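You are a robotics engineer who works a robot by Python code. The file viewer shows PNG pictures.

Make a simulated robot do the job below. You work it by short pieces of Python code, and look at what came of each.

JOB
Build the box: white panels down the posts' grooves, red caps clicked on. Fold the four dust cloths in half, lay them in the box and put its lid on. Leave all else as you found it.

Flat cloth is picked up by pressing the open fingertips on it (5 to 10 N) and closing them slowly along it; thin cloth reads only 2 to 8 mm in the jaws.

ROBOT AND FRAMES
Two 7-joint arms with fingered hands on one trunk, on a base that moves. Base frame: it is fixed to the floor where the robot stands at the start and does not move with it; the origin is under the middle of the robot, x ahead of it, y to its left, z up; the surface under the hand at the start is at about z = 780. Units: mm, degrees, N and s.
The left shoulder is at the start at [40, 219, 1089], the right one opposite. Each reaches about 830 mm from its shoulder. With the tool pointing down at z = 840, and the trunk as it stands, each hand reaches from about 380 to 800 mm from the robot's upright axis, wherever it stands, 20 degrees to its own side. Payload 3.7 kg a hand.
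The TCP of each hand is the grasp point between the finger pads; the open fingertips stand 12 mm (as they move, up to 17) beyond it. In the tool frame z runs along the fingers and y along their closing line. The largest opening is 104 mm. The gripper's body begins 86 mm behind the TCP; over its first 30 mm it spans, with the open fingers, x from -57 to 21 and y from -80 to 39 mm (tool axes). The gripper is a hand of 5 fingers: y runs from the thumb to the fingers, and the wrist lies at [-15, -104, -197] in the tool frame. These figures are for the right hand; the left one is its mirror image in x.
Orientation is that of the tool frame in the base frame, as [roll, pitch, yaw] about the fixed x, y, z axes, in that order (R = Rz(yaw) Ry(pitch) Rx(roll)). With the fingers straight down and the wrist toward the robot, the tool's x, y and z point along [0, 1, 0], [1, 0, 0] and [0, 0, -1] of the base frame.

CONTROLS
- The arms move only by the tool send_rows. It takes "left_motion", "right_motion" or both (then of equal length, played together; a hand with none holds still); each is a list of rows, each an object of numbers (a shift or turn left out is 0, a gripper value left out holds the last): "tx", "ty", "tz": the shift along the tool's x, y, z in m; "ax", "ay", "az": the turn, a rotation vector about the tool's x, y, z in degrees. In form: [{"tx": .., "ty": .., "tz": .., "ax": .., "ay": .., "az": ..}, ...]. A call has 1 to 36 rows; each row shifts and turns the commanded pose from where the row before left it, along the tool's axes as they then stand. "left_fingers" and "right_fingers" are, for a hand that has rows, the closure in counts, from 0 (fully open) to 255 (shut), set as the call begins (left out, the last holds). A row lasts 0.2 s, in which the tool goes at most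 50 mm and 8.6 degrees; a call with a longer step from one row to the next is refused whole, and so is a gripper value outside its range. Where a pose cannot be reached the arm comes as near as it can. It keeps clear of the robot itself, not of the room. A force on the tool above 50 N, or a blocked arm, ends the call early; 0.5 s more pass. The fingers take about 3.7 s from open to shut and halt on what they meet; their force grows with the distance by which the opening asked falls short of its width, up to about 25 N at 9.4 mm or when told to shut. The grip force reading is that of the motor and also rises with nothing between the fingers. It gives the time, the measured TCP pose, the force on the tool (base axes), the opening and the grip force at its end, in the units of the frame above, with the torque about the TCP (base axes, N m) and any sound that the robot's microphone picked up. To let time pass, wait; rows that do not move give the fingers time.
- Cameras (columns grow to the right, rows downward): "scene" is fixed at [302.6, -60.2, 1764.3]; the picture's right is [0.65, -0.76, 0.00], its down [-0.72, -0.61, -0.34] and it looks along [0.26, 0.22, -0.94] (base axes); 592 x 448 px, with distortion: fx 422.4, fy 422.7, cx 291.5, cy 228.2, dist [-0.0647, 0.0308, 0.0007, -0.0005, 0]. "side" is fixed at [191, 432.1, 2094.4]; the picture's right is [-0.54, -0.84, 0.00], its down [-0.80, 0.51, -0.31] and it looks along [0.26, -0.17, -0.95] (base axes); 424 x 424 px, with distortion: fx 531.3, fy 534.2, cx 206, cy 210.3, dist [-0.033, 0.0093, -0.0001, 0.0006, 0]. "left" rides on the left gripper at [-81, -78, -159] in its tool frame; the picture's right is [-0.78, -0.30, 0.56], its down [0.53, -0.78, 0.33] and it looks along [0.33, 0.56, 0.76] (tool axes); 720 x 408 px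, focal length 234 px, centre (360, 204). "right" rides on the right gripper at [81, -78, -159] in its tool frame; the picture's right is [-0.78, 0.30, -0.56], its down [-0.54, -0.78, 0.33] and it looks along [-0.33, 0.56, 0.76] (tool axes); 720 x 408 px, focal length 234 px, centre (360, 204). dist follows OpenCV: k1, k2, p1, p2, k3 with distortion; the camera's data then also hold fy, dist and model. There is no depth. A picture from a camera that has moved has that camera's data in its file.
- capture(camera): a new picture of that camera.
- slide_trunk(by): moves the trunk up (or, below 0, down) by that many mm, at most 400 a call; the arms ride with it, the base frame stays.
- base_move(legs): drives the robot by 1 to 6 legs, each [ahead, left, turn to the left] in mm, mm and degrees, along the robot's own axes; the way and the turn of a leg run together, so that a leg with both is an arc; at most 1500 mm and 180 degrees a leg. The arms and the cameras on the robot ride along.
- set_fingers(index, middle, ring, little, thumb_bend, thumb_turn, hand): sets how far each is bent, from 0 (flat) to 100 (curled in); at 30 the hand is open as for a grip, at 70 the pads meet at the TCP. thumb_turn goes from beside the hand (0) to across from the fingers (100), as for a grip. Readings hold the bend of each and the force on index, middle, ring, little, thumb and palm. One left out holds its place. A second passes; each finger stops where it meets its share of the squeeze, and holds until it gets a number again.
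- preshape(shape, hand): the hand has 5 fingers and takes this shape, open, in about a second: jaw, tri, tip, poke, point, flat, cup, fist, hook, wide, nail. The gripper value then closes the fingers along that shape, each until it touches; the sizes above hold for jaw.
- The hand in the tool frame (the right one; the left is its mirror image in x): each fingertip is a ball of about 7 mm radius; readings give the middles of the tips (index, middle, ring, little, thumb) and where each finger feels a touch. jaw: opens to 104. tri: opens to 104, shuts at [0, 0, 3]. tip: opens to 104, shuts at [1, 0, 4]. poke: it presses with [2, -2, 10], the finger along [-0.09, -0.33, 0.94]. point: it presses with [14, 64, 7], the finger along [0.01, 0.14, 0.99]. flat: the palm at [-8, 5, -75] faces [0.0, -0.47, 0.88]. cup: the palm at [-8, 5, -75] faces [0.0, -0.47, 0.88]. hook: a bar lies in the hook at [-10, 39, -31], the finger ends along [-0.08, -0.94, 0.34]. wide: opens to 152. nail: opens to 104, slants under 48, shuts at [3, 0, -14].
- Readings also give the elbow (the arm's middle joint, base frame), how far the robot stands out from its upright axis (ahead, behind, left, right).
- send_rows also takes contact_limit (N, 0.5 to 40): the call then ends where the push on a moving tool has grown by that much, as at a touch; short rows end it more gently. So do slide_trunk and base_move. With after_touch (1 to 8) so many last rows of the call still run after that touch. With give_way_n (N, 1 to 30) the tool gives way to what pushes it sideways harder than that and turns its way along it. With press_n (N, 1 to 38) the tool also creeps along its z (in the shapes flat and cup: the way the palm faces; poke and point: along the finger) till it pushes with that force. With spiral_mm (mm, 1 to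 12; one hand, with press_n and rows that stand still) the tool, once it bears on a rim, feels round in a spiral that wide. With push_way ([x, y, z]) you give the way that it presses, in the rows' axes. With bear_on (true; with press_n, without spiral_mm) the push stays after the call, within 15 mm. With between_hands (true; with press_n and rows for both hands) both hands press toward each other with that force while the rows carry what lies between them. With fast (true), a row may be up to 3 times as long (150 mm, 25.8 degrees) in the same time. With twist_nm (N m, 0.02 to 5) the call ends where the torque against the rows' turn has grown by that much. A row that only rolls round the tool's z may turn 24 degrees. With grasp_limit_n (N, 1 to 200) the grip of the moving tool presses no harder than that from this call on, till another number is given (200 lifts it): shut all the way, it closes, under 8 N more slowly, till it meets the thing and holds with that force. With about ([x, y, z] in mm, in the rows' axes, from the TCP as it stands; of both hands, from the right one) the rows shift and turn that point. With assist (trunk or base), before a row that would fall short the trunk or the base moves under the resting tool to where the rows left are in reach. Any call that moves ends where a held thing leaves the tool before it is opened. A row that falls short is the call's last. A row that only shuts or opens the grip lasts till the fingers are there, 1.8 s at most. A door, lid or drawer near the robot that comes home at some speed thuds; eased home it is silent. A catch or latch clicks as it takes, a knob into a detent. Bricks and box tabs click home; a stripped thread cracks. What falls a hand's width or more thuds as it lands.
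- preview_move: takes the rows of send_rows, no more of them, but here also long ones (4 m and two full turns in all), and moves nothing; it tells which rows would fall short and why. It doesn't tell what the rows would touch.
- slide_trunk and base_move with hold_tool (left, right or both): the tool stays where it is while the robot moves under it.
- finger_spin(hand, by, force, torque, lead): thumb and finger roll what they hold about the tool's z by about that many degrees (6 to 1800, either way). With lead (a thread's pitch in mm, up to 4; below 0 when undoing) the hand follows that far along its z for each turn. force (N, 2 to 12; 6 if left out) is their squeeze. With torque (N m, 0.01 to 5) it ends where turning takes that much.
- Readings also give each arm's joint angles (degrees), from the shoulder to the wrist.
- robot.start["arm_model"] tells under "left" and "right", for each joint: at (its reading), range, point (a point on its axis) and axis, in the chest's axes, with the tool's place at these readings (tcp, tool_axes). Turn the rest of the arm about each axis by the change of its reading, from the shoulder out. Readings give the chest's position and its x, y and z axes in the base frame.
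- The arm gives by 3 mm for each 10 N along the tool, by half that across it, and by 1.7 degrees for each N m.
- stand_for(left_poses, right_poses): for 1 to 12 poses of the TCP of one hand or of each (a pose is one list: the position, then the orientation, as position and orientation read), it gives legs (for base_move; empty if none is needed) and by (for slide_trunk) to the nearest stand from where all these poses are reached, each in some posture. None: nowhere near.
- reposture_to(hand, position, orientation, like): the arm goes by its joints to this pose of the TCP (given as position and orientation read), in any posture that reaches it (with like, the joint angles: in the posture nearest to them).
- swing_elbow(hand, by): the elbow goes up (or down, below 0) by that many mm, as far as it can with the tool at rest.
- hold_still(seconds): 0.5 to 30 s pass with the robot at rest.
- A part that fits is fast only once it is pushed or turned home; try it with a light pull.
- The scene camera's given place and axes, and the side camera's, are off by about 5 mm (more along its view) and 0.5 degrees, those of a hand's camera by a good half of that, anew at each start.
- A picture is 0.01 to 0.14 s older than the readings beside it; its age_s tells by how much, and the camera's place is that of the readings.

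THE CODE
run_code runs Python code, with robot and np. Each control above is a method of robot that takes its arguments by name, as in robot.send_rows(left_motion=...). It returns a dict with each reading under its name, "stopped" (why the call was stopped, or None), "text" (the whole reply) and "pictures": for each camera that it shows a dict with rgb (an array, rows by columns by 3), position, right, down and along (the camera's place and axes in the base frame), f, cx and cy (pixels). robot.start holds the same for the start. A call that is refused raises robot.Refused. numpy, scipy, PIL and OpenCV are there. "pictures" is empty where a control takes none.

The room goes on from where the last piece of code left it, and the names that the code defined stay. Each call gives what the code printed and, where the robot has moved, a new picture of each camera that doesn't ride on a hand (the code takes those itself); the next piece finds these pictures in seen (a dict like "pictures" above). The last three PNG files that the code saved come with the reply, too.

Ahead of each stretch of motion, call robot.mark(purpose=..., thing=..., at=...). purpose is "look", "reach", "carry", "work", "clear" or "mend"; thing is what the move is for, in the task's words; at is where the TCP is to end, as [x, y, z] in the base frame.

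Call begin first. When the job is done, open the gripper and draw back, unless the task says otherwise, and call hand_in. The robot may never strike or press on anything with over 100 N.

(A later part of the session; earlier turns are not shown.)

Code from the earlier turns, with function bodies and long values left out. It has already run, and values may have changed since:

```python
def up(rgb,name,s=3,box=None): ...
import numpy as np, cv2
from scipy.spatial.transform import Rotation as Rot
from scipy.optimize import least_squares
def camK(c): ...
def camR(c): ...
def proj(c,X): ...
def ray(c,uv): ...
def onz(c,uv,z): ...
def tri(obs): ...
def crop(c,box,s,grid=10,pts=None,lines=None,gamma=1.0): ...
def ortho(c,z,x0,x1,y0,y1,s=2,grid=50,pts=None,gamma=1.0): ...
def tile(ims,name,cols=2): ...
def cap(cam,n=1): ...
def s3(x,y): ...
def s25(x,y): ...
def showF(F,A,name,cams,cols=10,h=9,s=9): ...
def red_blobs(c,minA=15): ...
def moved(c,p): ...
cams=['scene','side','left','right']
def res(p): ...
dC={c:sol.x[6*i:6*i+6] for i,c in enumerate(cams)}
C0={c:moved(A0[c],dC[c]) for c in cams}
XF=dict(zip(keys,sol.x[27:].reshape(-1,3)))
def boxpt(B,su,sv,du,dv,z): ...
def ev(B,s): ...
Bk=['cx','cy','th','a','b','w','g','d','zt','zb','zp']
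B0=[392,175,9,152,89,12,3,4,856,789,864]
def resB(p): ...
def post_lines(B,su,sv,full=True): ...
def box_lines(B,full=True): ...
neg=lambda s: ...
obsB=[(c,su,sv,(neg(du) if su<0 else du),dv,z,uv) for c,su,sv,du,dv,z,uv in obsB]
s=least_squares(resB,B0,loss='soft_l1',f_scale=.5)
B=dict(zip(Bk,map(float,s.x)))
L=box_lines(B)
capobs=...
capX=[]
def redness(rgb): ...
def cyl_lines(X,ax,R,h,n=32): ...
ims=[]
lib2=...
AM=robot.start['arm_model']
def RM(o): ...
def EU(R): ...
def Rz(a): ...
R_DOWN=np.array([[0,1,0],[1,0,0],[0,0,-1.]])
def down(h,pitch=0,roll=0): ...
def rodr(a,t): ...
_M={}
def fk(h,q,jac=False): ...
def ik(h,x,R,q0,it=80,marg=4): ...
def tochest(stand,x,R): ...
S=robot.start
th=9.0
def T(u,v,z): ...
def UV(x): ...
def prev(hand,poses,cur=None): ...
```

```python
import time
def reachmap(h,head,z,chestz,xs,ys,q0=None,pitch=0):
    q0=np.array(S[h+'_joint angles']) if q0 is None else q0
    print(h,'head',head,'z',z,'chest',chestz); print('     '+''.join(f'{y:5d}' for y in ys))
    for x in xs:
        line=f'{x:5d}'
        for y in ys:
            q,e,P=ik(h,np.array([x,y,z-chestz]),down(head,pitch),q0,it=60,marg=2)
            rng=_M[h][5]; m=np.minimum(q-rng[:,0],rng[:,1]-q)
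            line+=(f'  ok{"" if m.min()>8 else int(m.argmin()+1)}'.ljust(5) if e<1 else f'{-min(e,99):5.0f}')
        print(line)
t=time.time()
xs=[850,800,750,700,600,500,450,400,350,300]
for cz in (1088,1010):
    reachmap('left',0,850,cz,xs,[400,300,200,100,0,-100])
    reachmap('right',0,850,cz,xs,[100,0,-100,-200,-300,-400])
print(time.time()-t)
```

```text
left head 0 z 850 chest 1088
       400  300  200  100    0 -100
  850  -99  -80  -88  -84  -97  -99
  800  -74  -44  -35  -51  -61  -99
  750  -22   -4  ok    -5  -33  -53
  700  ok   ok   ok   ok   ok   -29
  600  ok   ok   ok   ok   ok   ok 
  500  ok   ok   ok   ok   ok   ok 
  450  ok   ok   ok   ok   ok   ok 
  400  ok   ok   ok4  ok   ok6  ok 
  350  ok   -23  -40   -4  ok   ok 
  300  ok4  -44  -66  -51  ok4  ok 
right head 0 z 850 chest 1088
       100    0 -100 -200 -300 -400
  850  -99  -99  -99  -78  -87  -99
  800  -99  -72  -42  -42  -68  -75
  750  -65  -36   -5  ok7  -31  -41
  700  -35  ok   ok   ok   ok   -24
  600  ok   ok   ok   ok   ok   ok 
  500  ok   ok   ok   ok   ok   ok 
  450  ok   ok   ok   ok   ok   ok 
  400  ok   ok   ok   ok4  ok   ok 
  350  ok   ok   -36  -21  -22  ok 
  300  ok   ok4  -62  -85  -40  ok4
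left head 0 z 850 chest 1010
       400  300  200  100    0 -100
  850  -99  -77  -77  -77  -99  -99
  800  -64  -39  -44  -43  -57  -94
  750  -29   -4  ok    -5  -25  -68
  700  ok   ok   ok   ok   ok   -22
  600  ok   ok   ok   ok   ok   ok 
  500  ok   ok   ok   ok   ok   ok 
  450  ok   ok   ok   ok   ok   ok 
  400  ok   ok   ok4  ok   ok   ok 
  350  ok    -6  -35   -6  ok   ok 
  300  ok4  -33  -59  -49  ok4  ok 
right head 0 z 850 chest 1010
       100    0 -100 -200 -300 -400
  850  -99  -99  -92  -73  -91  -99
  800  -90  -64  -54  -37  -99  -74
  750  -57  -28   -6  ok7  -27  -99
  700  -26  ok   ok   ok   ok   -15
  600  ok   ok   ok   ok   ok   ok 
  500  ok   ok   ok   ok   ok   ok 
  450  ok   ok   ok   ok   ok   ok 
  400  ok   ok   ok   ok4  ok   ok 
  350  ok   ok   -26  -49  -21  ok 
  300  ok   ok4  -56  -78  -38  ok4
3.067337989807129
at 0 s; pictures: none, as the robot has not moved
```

```python
lib3=r'''
from scipy.spatial.transform import Slerp
ST={}
def upd(r):
    for k,v in r.items():
        if k not in('pictures','text'): ST[k]=v
    return r
def pos(h): return np.array(ST[h+'_position'],float)
def ori(h): return RM(ST[h+'_orientation'])
def head(R): 
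    return np.degrees(np.arctan2(R[1,1],R[0,1]))
def dense(p0,R0,wps,blend=40):
    """polyline with rounded corners -> dense lists of positions, rotations"""
    Ps=[np.array(p0,float)]+[np.array(w[0],float) for w in wps]; Rs=[R0]
    for w in wps: Rs.append(Rs[-1] if w[1] is None else w[1])
    n=len(Ps); sl=Slerp(np.arange(n),Rot.from_matrix(np.array(Rs)))
    L=[max(np.linalg.norm(Ps[i+1]-Ps[i]),1e-6) for i in range(n-1)]
    bl=[0]+[min(blend if np.isscalar(blend) else blend[i-1],L[i-1]*.5,L[i]*.5) for i in range(1,n-1)]+[0]
    X=[];Ts=[]
    for i in range(n-1):
        a=bl[i]/L[i];b=1-bl[i+1]/L[i]
        for s in np.linspace(a,b,30): X.append(Ps[i]+s*(Ps[i+1]-Ps[i]));Ts.append(i+s)
        if i<n-2 and bl[i+1]>0:
            c=bl[i+1]/L[i+1];A=X[-1];C=Ps[i+1]+c*(Ps[i+2]-Ps[i+1])
            for s in np.linspace(0,1,20)[1:-1]:
                X.append((1-s)**2*A+2*s*(1-s)*Ps[i+1]+s*s*C);Ts.append((1-s)**2*(i+b)+2*s*(1-s)*(i+1)+s*s*(i+1+c))
    return np.array(X),np.clip(np.array(Ts),0,n-1),sl
def plan(h,wps,step=35,astep=7,n=None,blend=40,ease=True,start=None):
    p0,R0=(pos(h),ori(h)) if start is None else start
    X,Ts,sl=dense(p0,R0,wps,blend); Rr=sl(Ts)
    d=np.maximum(np.linalg.norm(np.diff(X,axis=0),axis=1)/step,np.degrees((Rr[:-1].inv()*Rr[1:]).magnitude())/astep)+1e-9
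    s=np.r_[0,np.cumsum(d)]; tot=s[-1]
    def prof(n):
        w=np.ones(n)
        if ease and n>=3:
            k=np.arange(n); w=np.minimum(1,np.minimum((k+1)/2.5,(n-k)/2.5))
        return w
    if n is None:
        n=1
        while prof(n).sum()<tot-1e-6: n+=1
    w=prof(n); t=np.cumsum(w)/w.sum()*tot
    return [(np.array([np.interp(a,s,X[:,j]) for j in range(3)]),sl(np.interp(a,s,Ts)).as_matrix()) for a in t]
def torows(h,poses,start=None):
    p,R=(pos(h),ori(h)) if start is None else start; rows=[]
    for x,Rn in poses:
        d=R.T@(np.array(x)-p)/1000; a=np.degrees(Rot.from_matrix(R.T@Rn).as_rotvec())
        rows.append({k:round(float(v),6) for k,v in zip(('tx','ty','tz','ax','ay','az'),np.r_[d,a])}); p=np.array(x);R=Rn
    return rows
def rep(r,hs=('left','right')):
    if r.get('stopped'): print('STOPPED:',r['stopped'])
    for h in hs:
        R=ori(h); print(f"t={ST['time']} {h} p={pos(h)} uv={UV(pos(h))[:2]} head={head(R):.2f} z={R[:,2].round(3).tolist()} F={ST[h+'_force']} M={ST[h+'_moment']} w={ST[h+'_width']} gf={ST[h+'_finger_force']} ff={ST[h+'_finger forces']} q={ST[h+'_joint angles']}")
    known=set(robot.start.keys())
    for l in r['text'].split('\n'):
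        if l.split(':')[0] not in known and l.strip(): print('  >',l)
def send(left=None,right=None,lf=None,rf=None,hold=0,quiet=False,**kw):
    """left/right: lists of poses"""
    rows={h:torows(h,p) for h,p in(('left',left),('right',right)) if p is not None}
    n=max(len(v) for v in rows.values())+hold
    for h in rows: rows[h]+=[{'tx':0.}]*(n-len(rows[h]))
    k=int(np.ceil(n/36)); m=int(np.ceil(n/k))
    for i in range(0,n,m):
        a={h+'_motion':v[i:i+m] for h,v in rows.items()}
        if lf is not None: a['left_fingers']=int(lf)
        if rf is not None: a['right_fingers']=int(rf)
        r=upd(robot.send_rows(**a,**kw))
        if r['stopped']: break
    if not quiet or r['stopped']: rep(r,tuple(rows))
    return r
def go(h,wps,f=None,step=35,astep=7,n=None,blend=40,ease=True,hold=0,**kw):
    return send(**{h:plan(h,wps,step,astep,n,blend,ease),h[0]+'f':f},hold=hold,**kw)
def go2(lw,rw,lf=None,rf=None,step=35,astep=7,n=None,blend=40,ease=True,hold=0,**kw):
    if n is None: n=max(len(plan('left',lw,step,astep,None,blend,ease)),len(plan('right',rw,step,astep,None,blend,ease)))
    return send(plan('left',lw,step,astep,n,blend,ease),plan('right',rw,step,astep,n,blend,ease),lf,rf,hold,**kw)
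def grip(h,f,n=1,**kw): return send(**{h:[(pos(h),ori(h))]*n,h[0]+'f':f},**kw)
def pv(left=None,right=None):
    a={}
    for h,w in(('left',left),('right',right)):
        if w is not None: a[h+'_motion']=torows(h,w)
    t=robot.preview_move(**a)['text']; print('\n'.join(l for l in t.split('\n') if 'fingertips' not in l))
def mark(p,t,at): robot.mark(purpose=p,thing=t,at=[round(float(v),1) for v in at])
def shot(cams=('left','right','scene','side'),n=4):
    o={}
    for c in cams:
        o[c]=moved(cap(c,n),dC[c]); o[c]['name']=c
        if c in('left','right'): o[c]['tcp']=pos(c);o[c]['R']=ori(c);o[c]['tips']=np.array(ST[c+'_fingertips'])
    return o
def tips(h): return pos(h)+np.array(ST[h+'_fingertips'])@ori(h).T
'''
open('lib3.py','w').write(lib3); exec(lib3); upd(robot.start)
pc={i:(XF[f'p{i}L']+XF[f'p{i}R'])/2 for i in '1234'}
tgt=pc['1']+[0,0,35]
pl=plan('left',[(tgt+[-20,20,25],down(9.4)),(tgt,None)],n=14); pv(pl)
mark('reach','first short white panel',pc['1']+[0,0,-12])
r=send(pl,lf=195)
print(r['text'])
I1=shot()
up(I1['left']['rgb'],'left.png',2.5); up(I1['right']['rgb'],'right.png',2)
```

```text
every row is in reach
t=3.9 left p=[625.4 204.5 892.4] uv=[649.69 104.15] head=9.20 z=[-0.004, 0.003, -1.0] F=[0.1, 0.0, 0.0] M=[0.01, 0.01, 0.0] w=25.1 gf=0.1 ff=[0.0, 0.0, 0.0, 0.1, 0.0, 0.0] q=[62.7, 28.3, -44.2, 84.7, 33.1, -90.1, 42.0]
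  > left joints allow a turn about the tool's z of: [100.0, -90.0]
time: 3.9
left_position: [625.4, 204.5, 892.4]
left_orientation: [-179.8, -0.2, 99.2]
left_force: [0.1, 0.0, 0.0]
left_moment: [0.01, 0.01, 0.0]
left_width: 25.1
left_finger_force: 0.1
left_shape: jaw
left_bend: [61.0, 61.0, 61.0, 61.0, 61.0, 100.0]
left_finger forces: [0.0, 0.0, 0.0, 0.1, 0.0, 0.0]
left_fingertips: [[-6.3, 18.3, 3.2], [10.8, 18.8, 3.5], [27.0, 20.6, 0.8], [43.0, 21.5, -12.4], [0.6, -20.3, 2.9]]
left_joint angles: [62.7, 28.3, -44.2, 84.7, 33.1, -90.1, 42.0]
left_elbow: [301.2, 357.0, 971.1]
right_position: [508.2, -46.9, 943.9]
right_orientation: [-179.6, 0.0, 89.8]
right_force: [0.0, -0.1, 0.1]
right_moment: [0.01, 0.0, 0.01]
right_width: 103.6
right_finger_force: 0.1
right_shape: jaw
right_bend: [30.0, 30.0, 30.0, 30.0, 30.0, 97.0]
right_finger forces: [0.0, 0.1, 0.0, 0.0, 0.1, 0.1]
right_fingertips: [[6.2, 58.7, 3.7], [-11.6, 59.0, 3.9], [-28.1, 58.4, 0.6], [-43.3, 57.0, -19.4], [0.0, -59.1, 1.4]]
right_joint angles: [84.3, 25.2, -72.8, 106.3, -127.4, 96.8, -107.0]
right_elbow: [334.0, -337.0, 1065.0]
left joints allow a turn about the tool's z of: [100.0, -90.0]
trunk travel left (down, up): [-326.0, 145.0]
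robot x, y, heading: [1.1, -2.8, 0.2]
stands out: [680.0, 380.0, 440.0, 400.0]
chest position: [3.0, 0.4, 1088.4]
chest axes: [[1.0, 0.0, -0.0026], [0.0, 1.0, -0.0005], [0.0026, 0.0005, 1.0]]
at 4 s; pictures: scene, side, left.png, right.png
```

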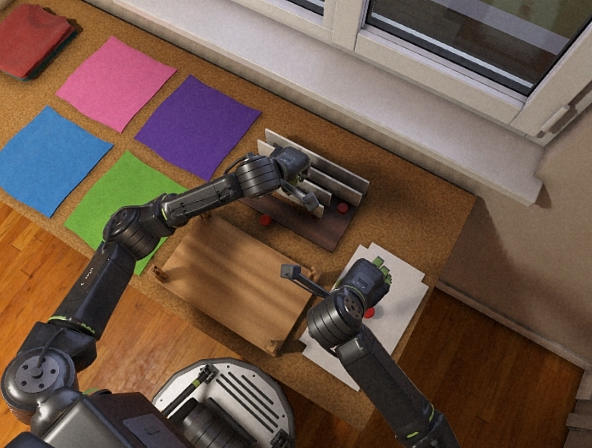

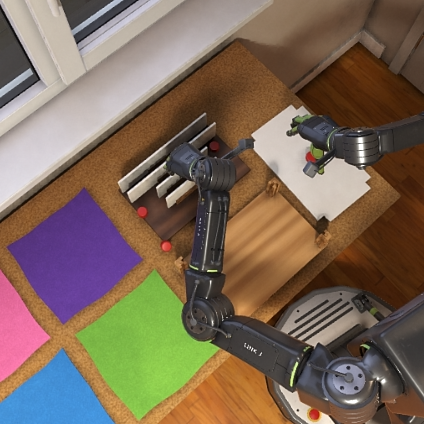

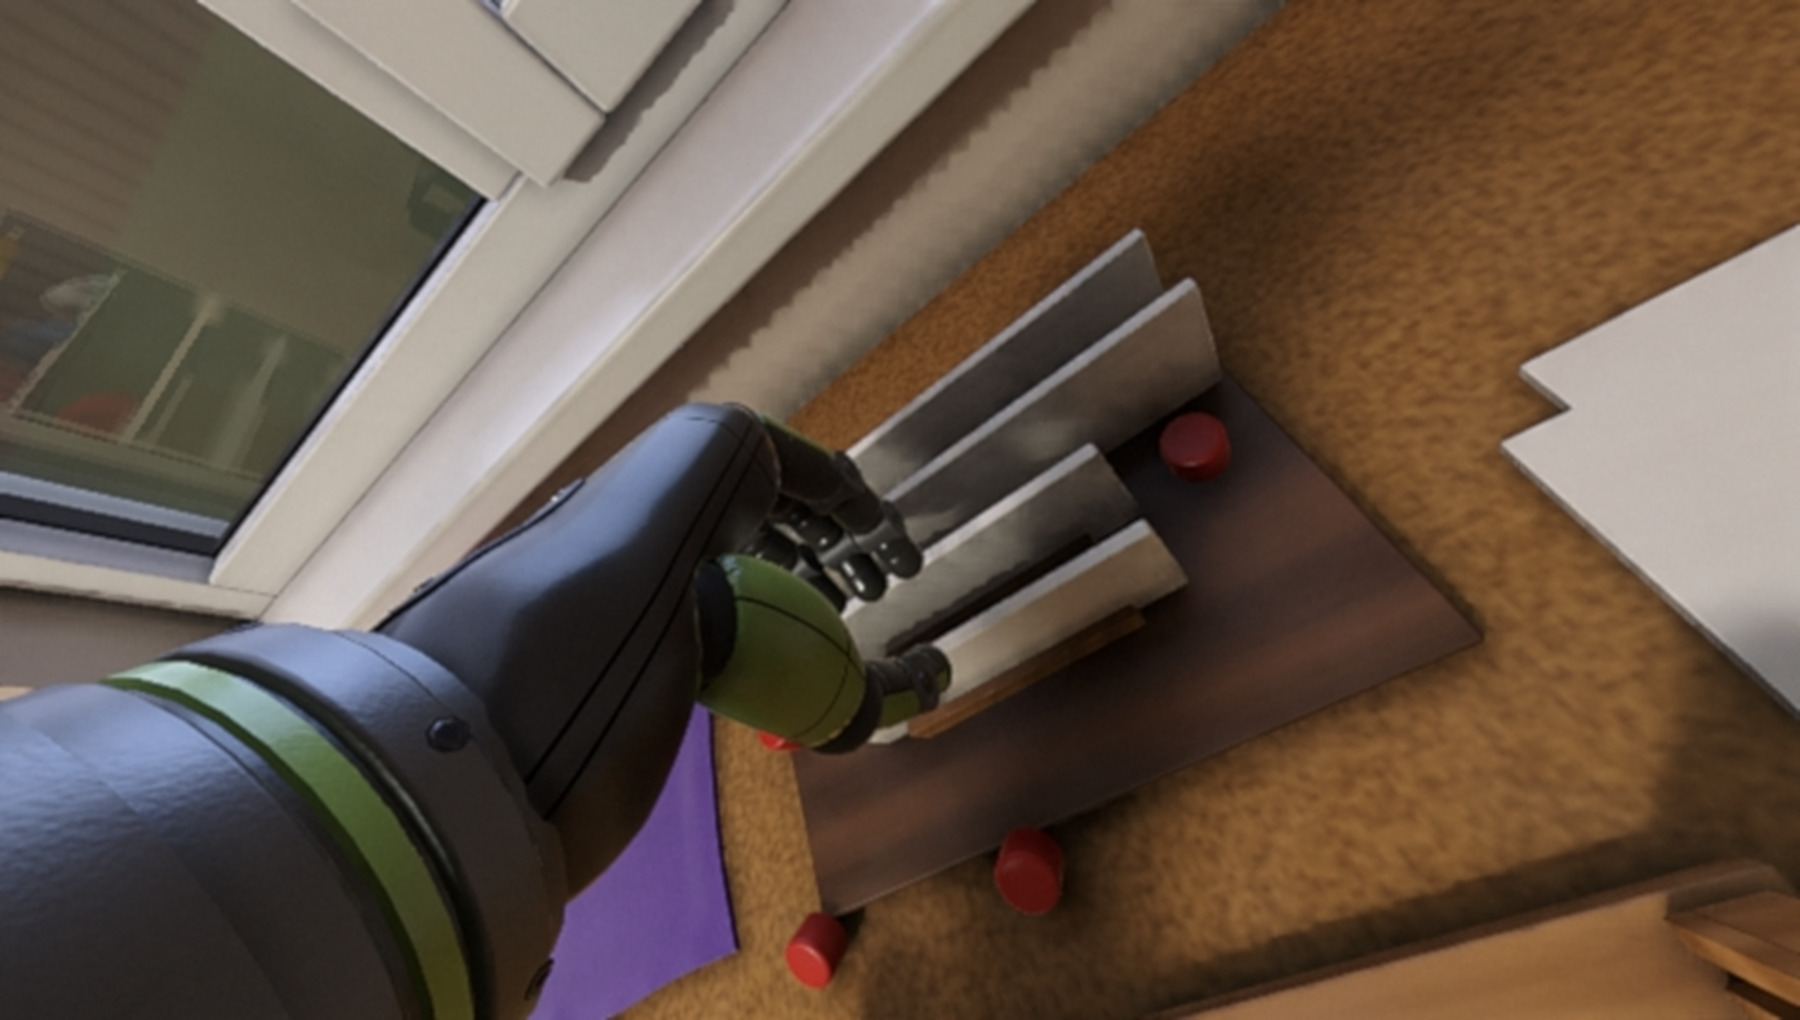

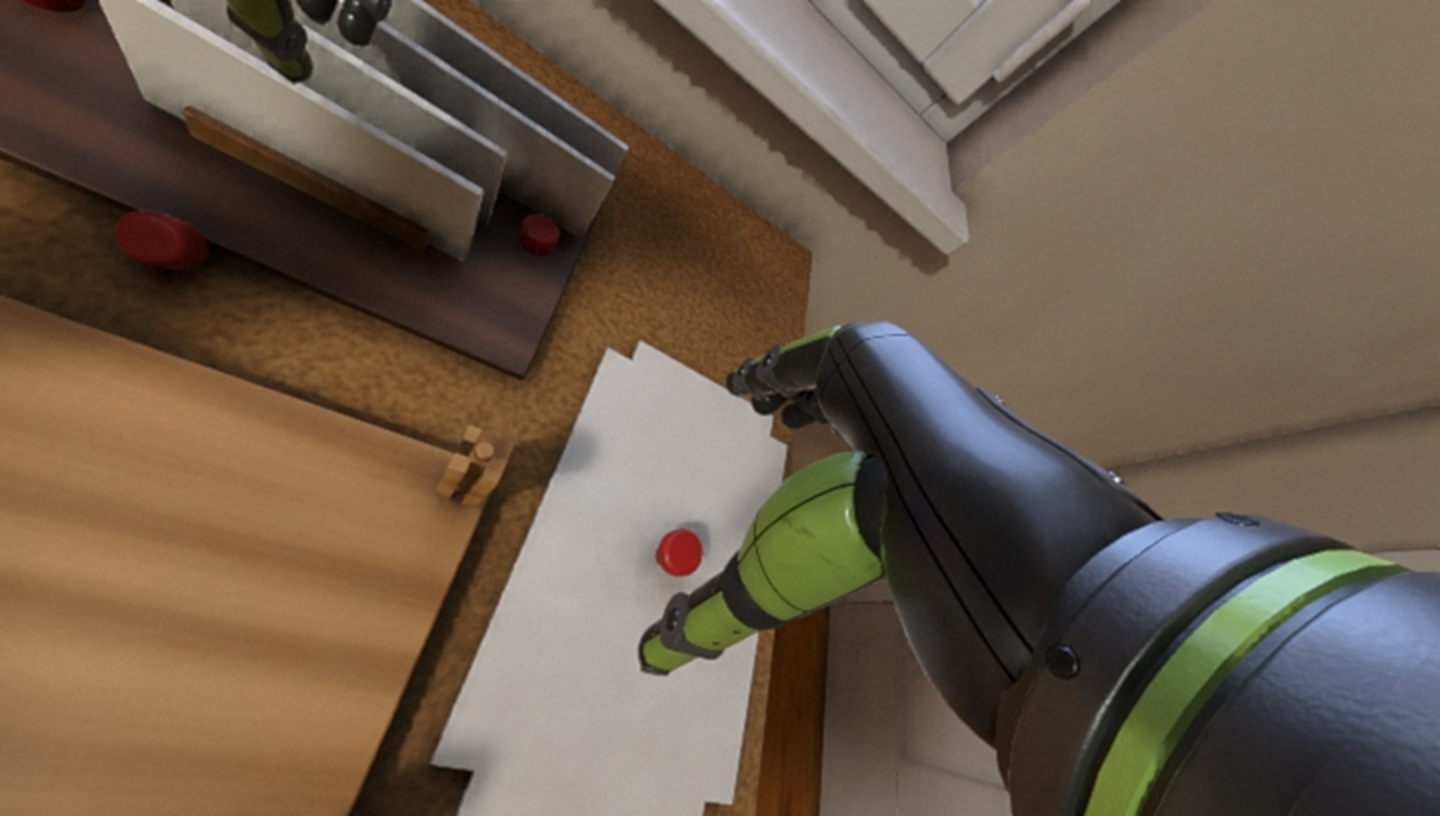

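```python
def panel_lines(top,heading,Ln,H=68,t=5,R=None):
    R=Rz(heading) if R is None else R
    c=lambda a,b,z: top+R@np.array([a*t/2,b*Ln/2,-z*H])
    return [[c(-1,1,0),c(-1,-1,0),c(1,-1,0),c(1,1,0),c(-1,1,0)],[c(-1,1,0),c(-1,1,1),c(-1,-1,1),c(-1,-1,0)],[c(-1,-1,1),c(1,-1,1),c(1,-1,0)],[c(-1,1,1),c(1,1,1),c(1,1,0)]]
def ball_lines(c,X,r=7):
    v=X-c['position'];v/=np.linalg.norm(v); return [cyl_lines(X,v,r,0)[0]]
LP=sum([panel_lines(pc[i],9.42,167.5 if i in'12' else 292.8) for i in '1234'],[])
TL=lambda c,h: sum([ball_lines(c,X) for X in tips(h)[[0,1,2,4]]],[])
crop(I1['left'],(300,80,510,310),7,gamma=.7,lines=LP+TL(I1['left'],'left')).save('a.png')
crop(I1['right'],(40,0,330,140),6,gamma=.7,lines=LP+TL(I1['right'],'left')).save('b.png')
```

```text
at 4 s; pictures: a.png, b.png
```

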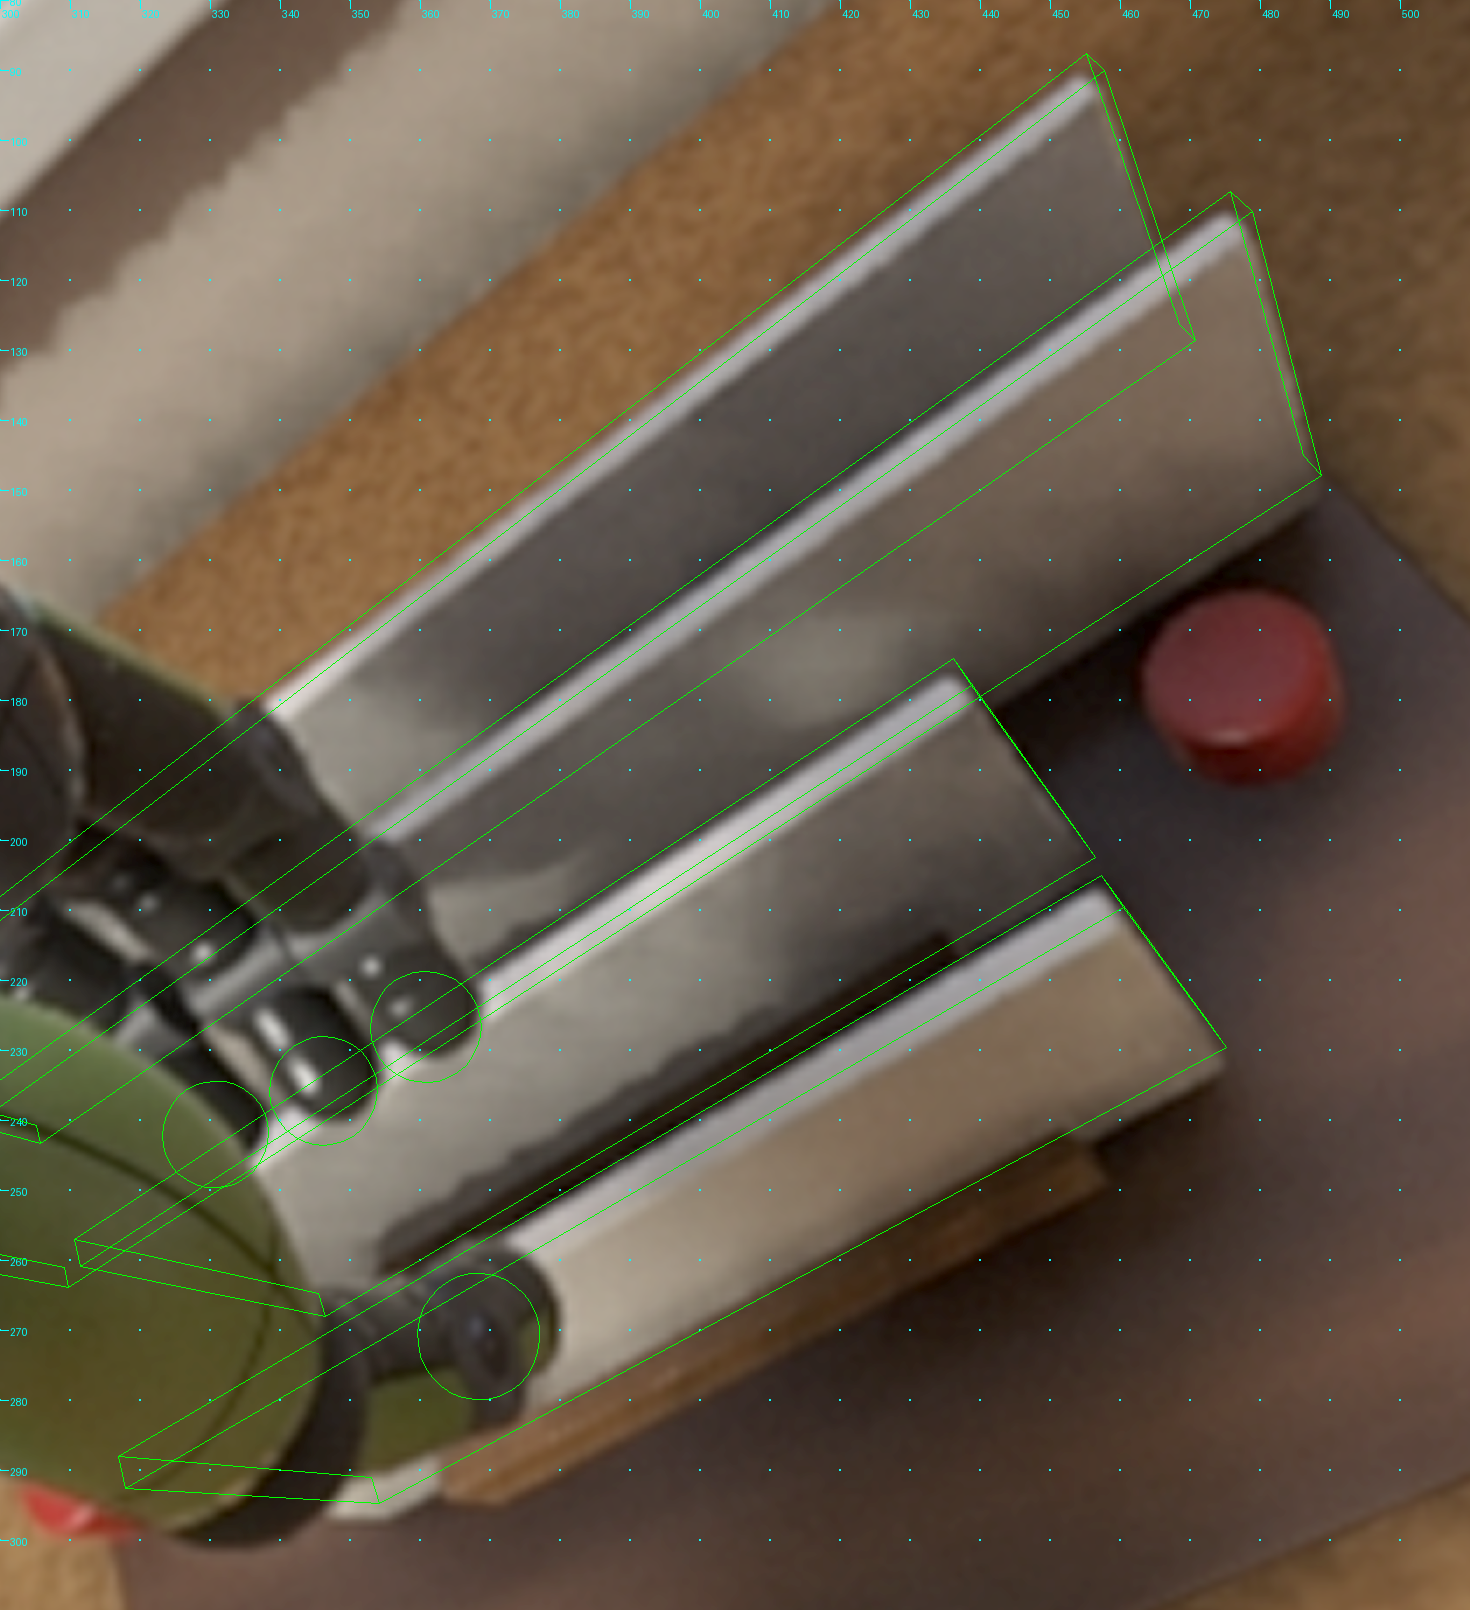

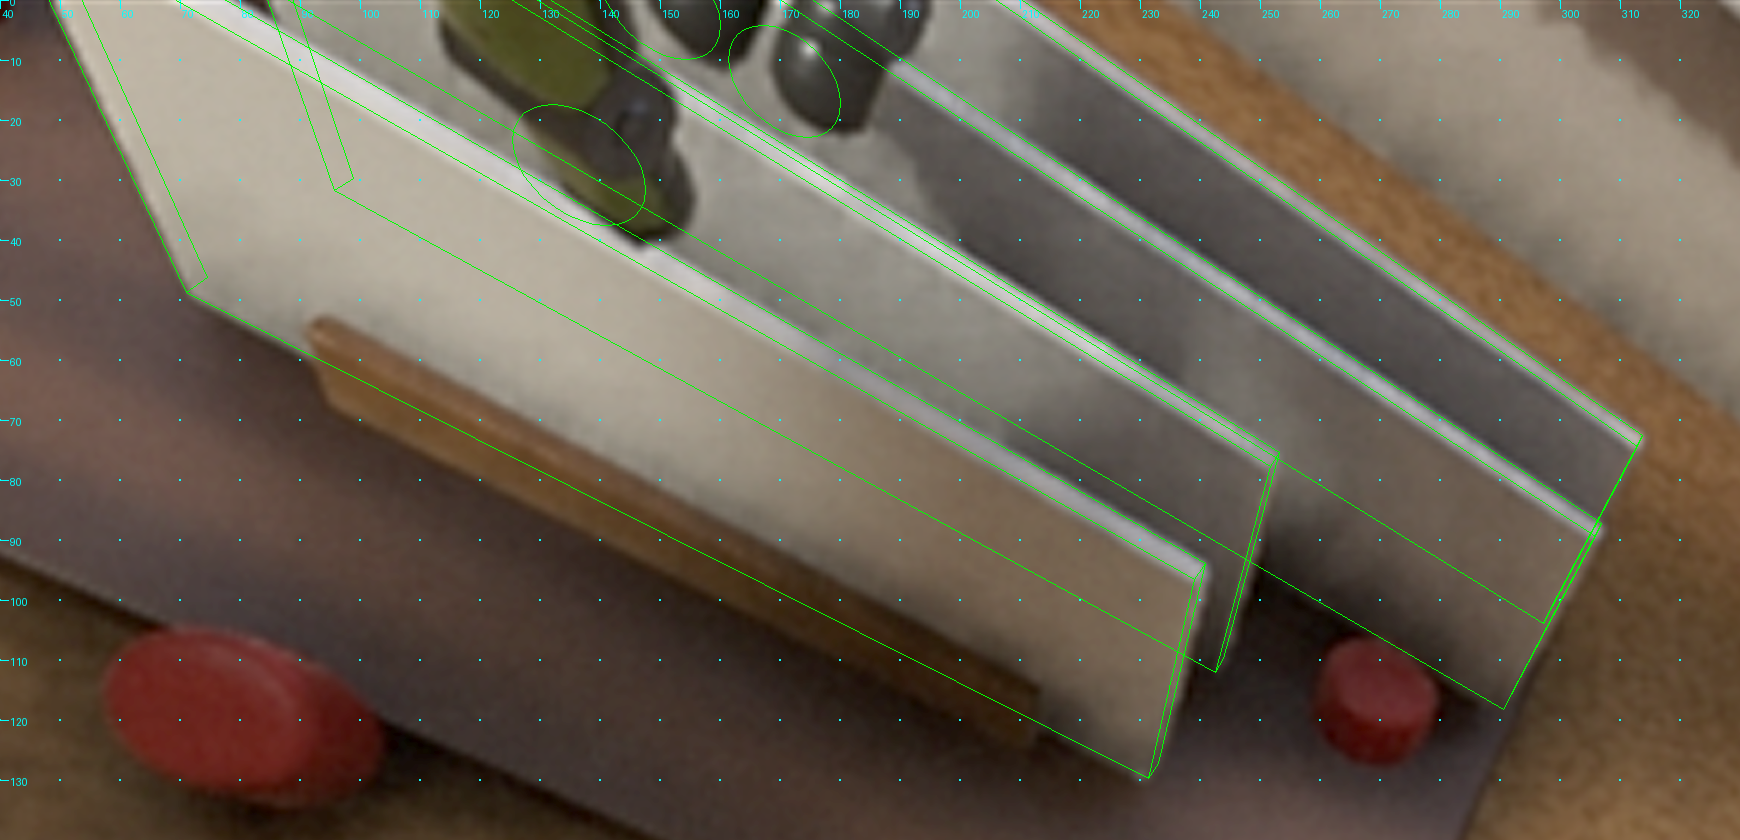

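```python
def ppt(i,a,b,z,Ln=None,H=68,t=5):
    Ln=Ln or (167.5 if i in'12' else 292.8)
    return pc[i]+Rz(9.42)@np.array([a*t/2,b*Ln/2,-z*H])
ob=[(('1',1,-1,0),(457,206.8)),(('1',-1,-1,0),(460.3,211.6)),(('1',-1,-1,1),(475,232)),(('1',-1,1,1),(355,296.8)),(('2',1,-1,0),(435.5,176.3)),(('2',-1,-1,0),(438,180)),(('3',1,-1,0),(475.3,110.3)),(('3',-1,-1,0),(477.8,113.3)),(('3',-1,-1,1),(487.5,151)),(('4',1,-1,0),(454.7,90.7)),(('4',-1,-1,0),(457,93))]
ob2=[(XF['lid_a'],s25(1502,443)),(XF['lid_b'],s25(1521,369)),(XF['rack_NR'],s25(1483,634)),(XF['pur_NR'],s25(738,952)),(capX[3],(476.2,175.2))]
raw=cap('left',1); raw['rgb']=I1['left']['rgb']
def rs(p):
    c=moved(raw,p[:6])
    return np.concatenate([(proj(c,ppt(*a,H=p[6],t=p[7]))-uv)/.4 for a,uv in ob]+[(proj(c,X)-uv)/1. for X,uv in ob2]+[p[:3]/6,p[3:6]/.6])
s=least_squares(rs,np.r_[dC['left'],68,5],loss='soft_l1'); print(s.x,dC['left']); print(s.fun[:-6].reshape(-1,2).T)
cL=moved(raw,s.x[:6])
tp=tips('left')
for k,uvl,uvr in[(0,(361.3,224),(178,13)),(1,(347,233.3),(159,1.5))]:
    X,r=tri([(cL,uvl),(I1['right'],uvr)]); print(k,X,r,'true-told',UV(X-tp[k]), 'raw proj',proj(raw,tp[k]),uvl)
print('cam shift',UV(cL['position']-raw['position']))
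```

```text
[ 2.41 -0.53 -7.01  0.64  0.08  0.06 69.47  4.92] [ 2.14 -0.3  -5.58  0.21  0.19  0.07]
[[-0.33 -0.8   0.3   0.29  0.79  0.91 -0.89  0.45  2.33 -0.48  0.11 -1.25 -0.75 -0.17 -1.07 -0.1 ]
 [ 0.68 -0.02 -0.36 -0.55  0.14  0.13 -0.29 -0.65 -0.49  0.    0.21  0.66 -0.85  2.33  1.25  0.57]]
0 [646.31 196.49 893.55] [ 0.87 -0.63 -0.76 -0.32] true-told [ 1.09 -4.95  4.44] raw proj [364.08 226.08] (361.3, 224)
1 [644.56 212.83 892.05] [ 1.64 -0.95 -1.1  -0.66] true-told [ 1.48 -5.65  3.18] raw proj [349.03 235.39] (347, 233.3)
cam shift [-4.17 -4.53  4.17]
at 4 s; pictures: none, as the robot has not moved
```

```python
offL=T(1.3,-5,3.8)
g=pc['1']+[0,0,-12]-offL
r=go('left',[(g+[0,0,26],down(9.42)),(g+[0,0,14],None)],f=210,step=12,blend=8)
r=go('left',[(g,down(9.42))],step=5,contact_limit=4)
I=shot(('left','right'))
tile([crop(I['left'],(300,120,560,330),3.4,gamma=.7),crop(I['right'],(40,0,330,140),3.2,gamma=.7)],'a.png')
```

```text
t=5.4 left p=[627.7 210.1 865.8] uv=[652.84 109.32] head=9.71 z=[0.016, -0.01, -1.0] F=[2.5, 0.6, 17.4] M=[-0.17, 0.17, -0.02] w=20.5 gf=0.1 ff=[0.1, 0.0, 0.0, 0.0, 17.1, 0.0] q=[59.1, 29.1, -44.0, 84.4, 31.5, -85.6, 42.7]
  > left_touch: [-, -, -, -, [-3.7, -14.3, 9.6]]
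  > left joints allow a turn about the tool's z of: [100.0, -90.0]
STOPPED: stopped in row 6 (left hand): the force on the tool changed by as much as was asked; the commanded pose now lies on the row's line, as far along as the tool got
t=7.1 left p=[622.3 210.4 839.2] uv=[647.55 110.46] head=9.80 z=[-0.004, 0.003, -1.0] F=[-2.8, -1.2, 0.3] M=[0.04, -0.1, 0.01] w=17.8 gf=0.0 ff=[0.0, 3.1, 0.1, 0.1, 0.0, 0.0] q=[56.6, 29.2, -44.9, 84.6, 30.1, -84.5, 43.4]
  > left_touch: [-, [11.7, 43.4, -15.5], -, -, -]
  > left joints allow a turn about the tool's z of: [100.0, -90.0]
  > stopped in row 6 (left hand): the force on the tool changed by as much as was asked; the commanded pose now lies on the row's line, as far along as the tool got
at 7 s; pictures: scene, side, a.png
```

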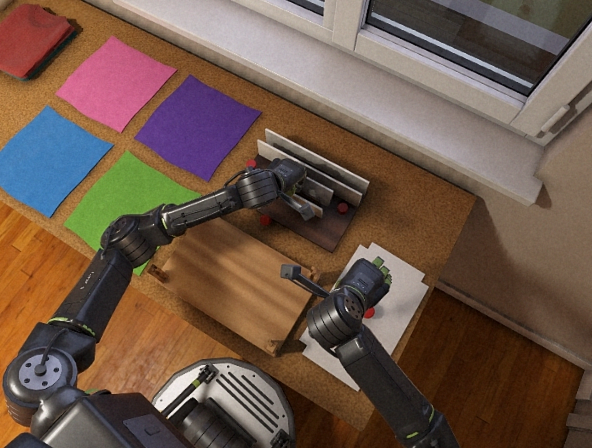

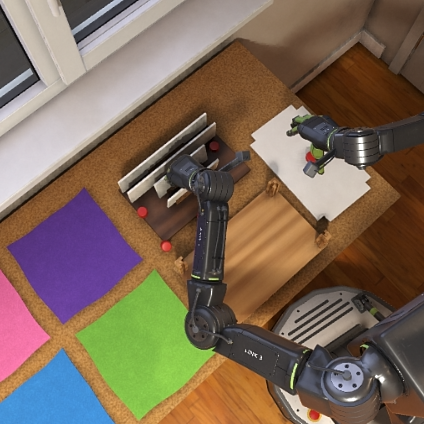

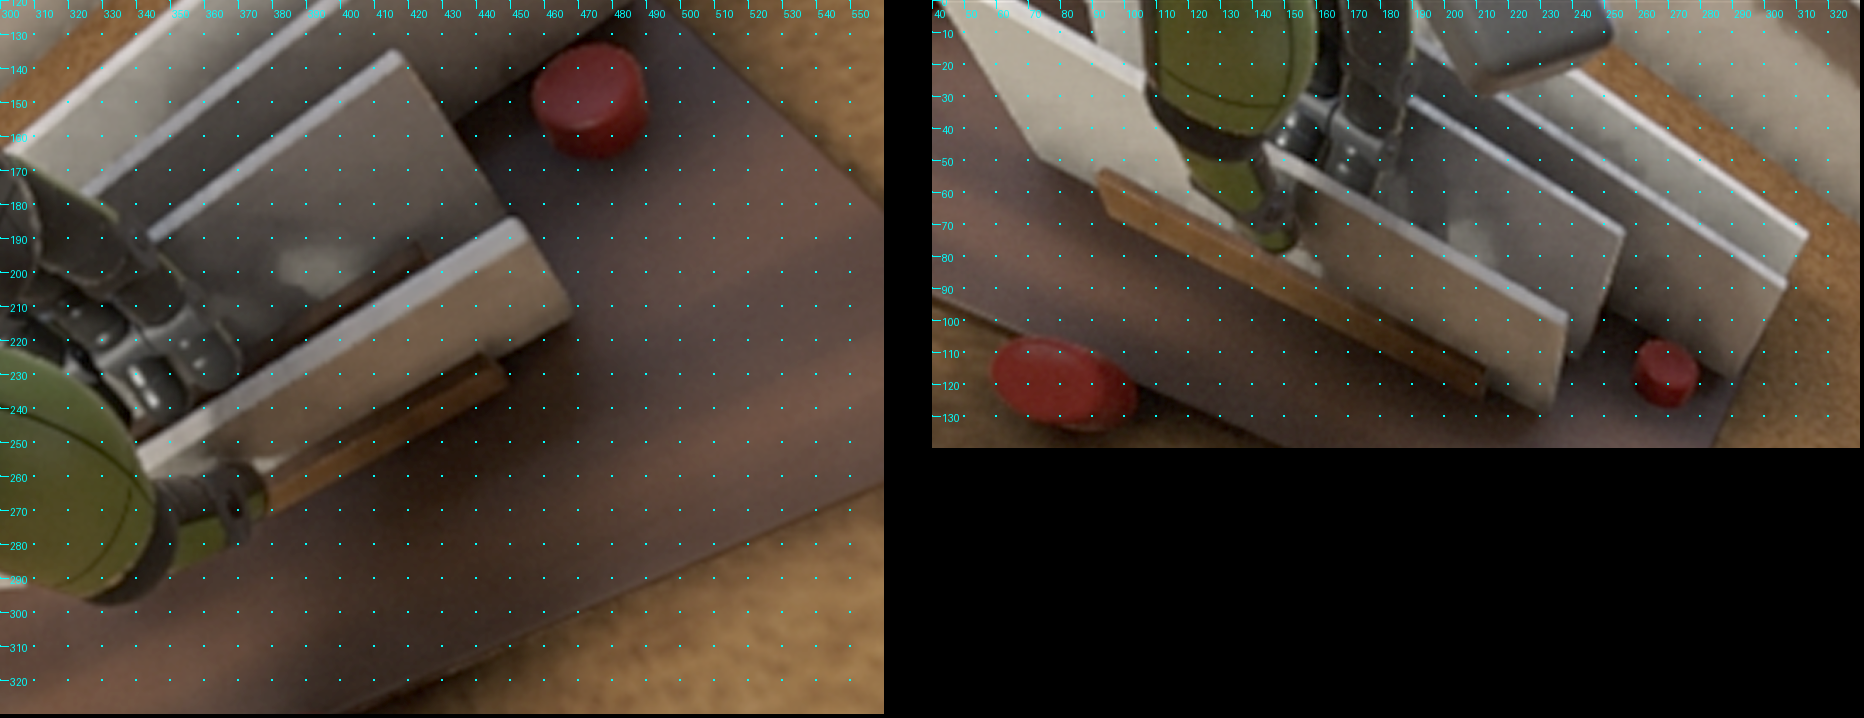

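```python
print(ST['left_fingertips'],ST['left_bend'])
crop(I['left'],(300,110,500,310),7,gamma=.7,lines=LP+TL(I['left'],'left')).save('a.png')
crop(I['right'],(40,0,330,140),6,gamma=.7,lines=LP+TL(I['right'],'left')).save('b.png')
J=shot(('scene','side'))
tile([crop(J['scene'],(240,115,380,235),6,gamma=.7,lines=LP),crop(J['side'],(105,105,235,225),6,gamma=.7,lines=LP)],'c.png')
```

```text
[[-6.4, 16.8, 3.6], [11.4, 14.8, 4.9], [26.5, 17.0, -0.5], [43.3, 19.0, -12.0], [0.2, -17.1, 2.9]] [63.0, 64.0, 63.0, 63.0, 63.0, 100.0]
at 7 s; pictures: a.png, b.png, c.png
```

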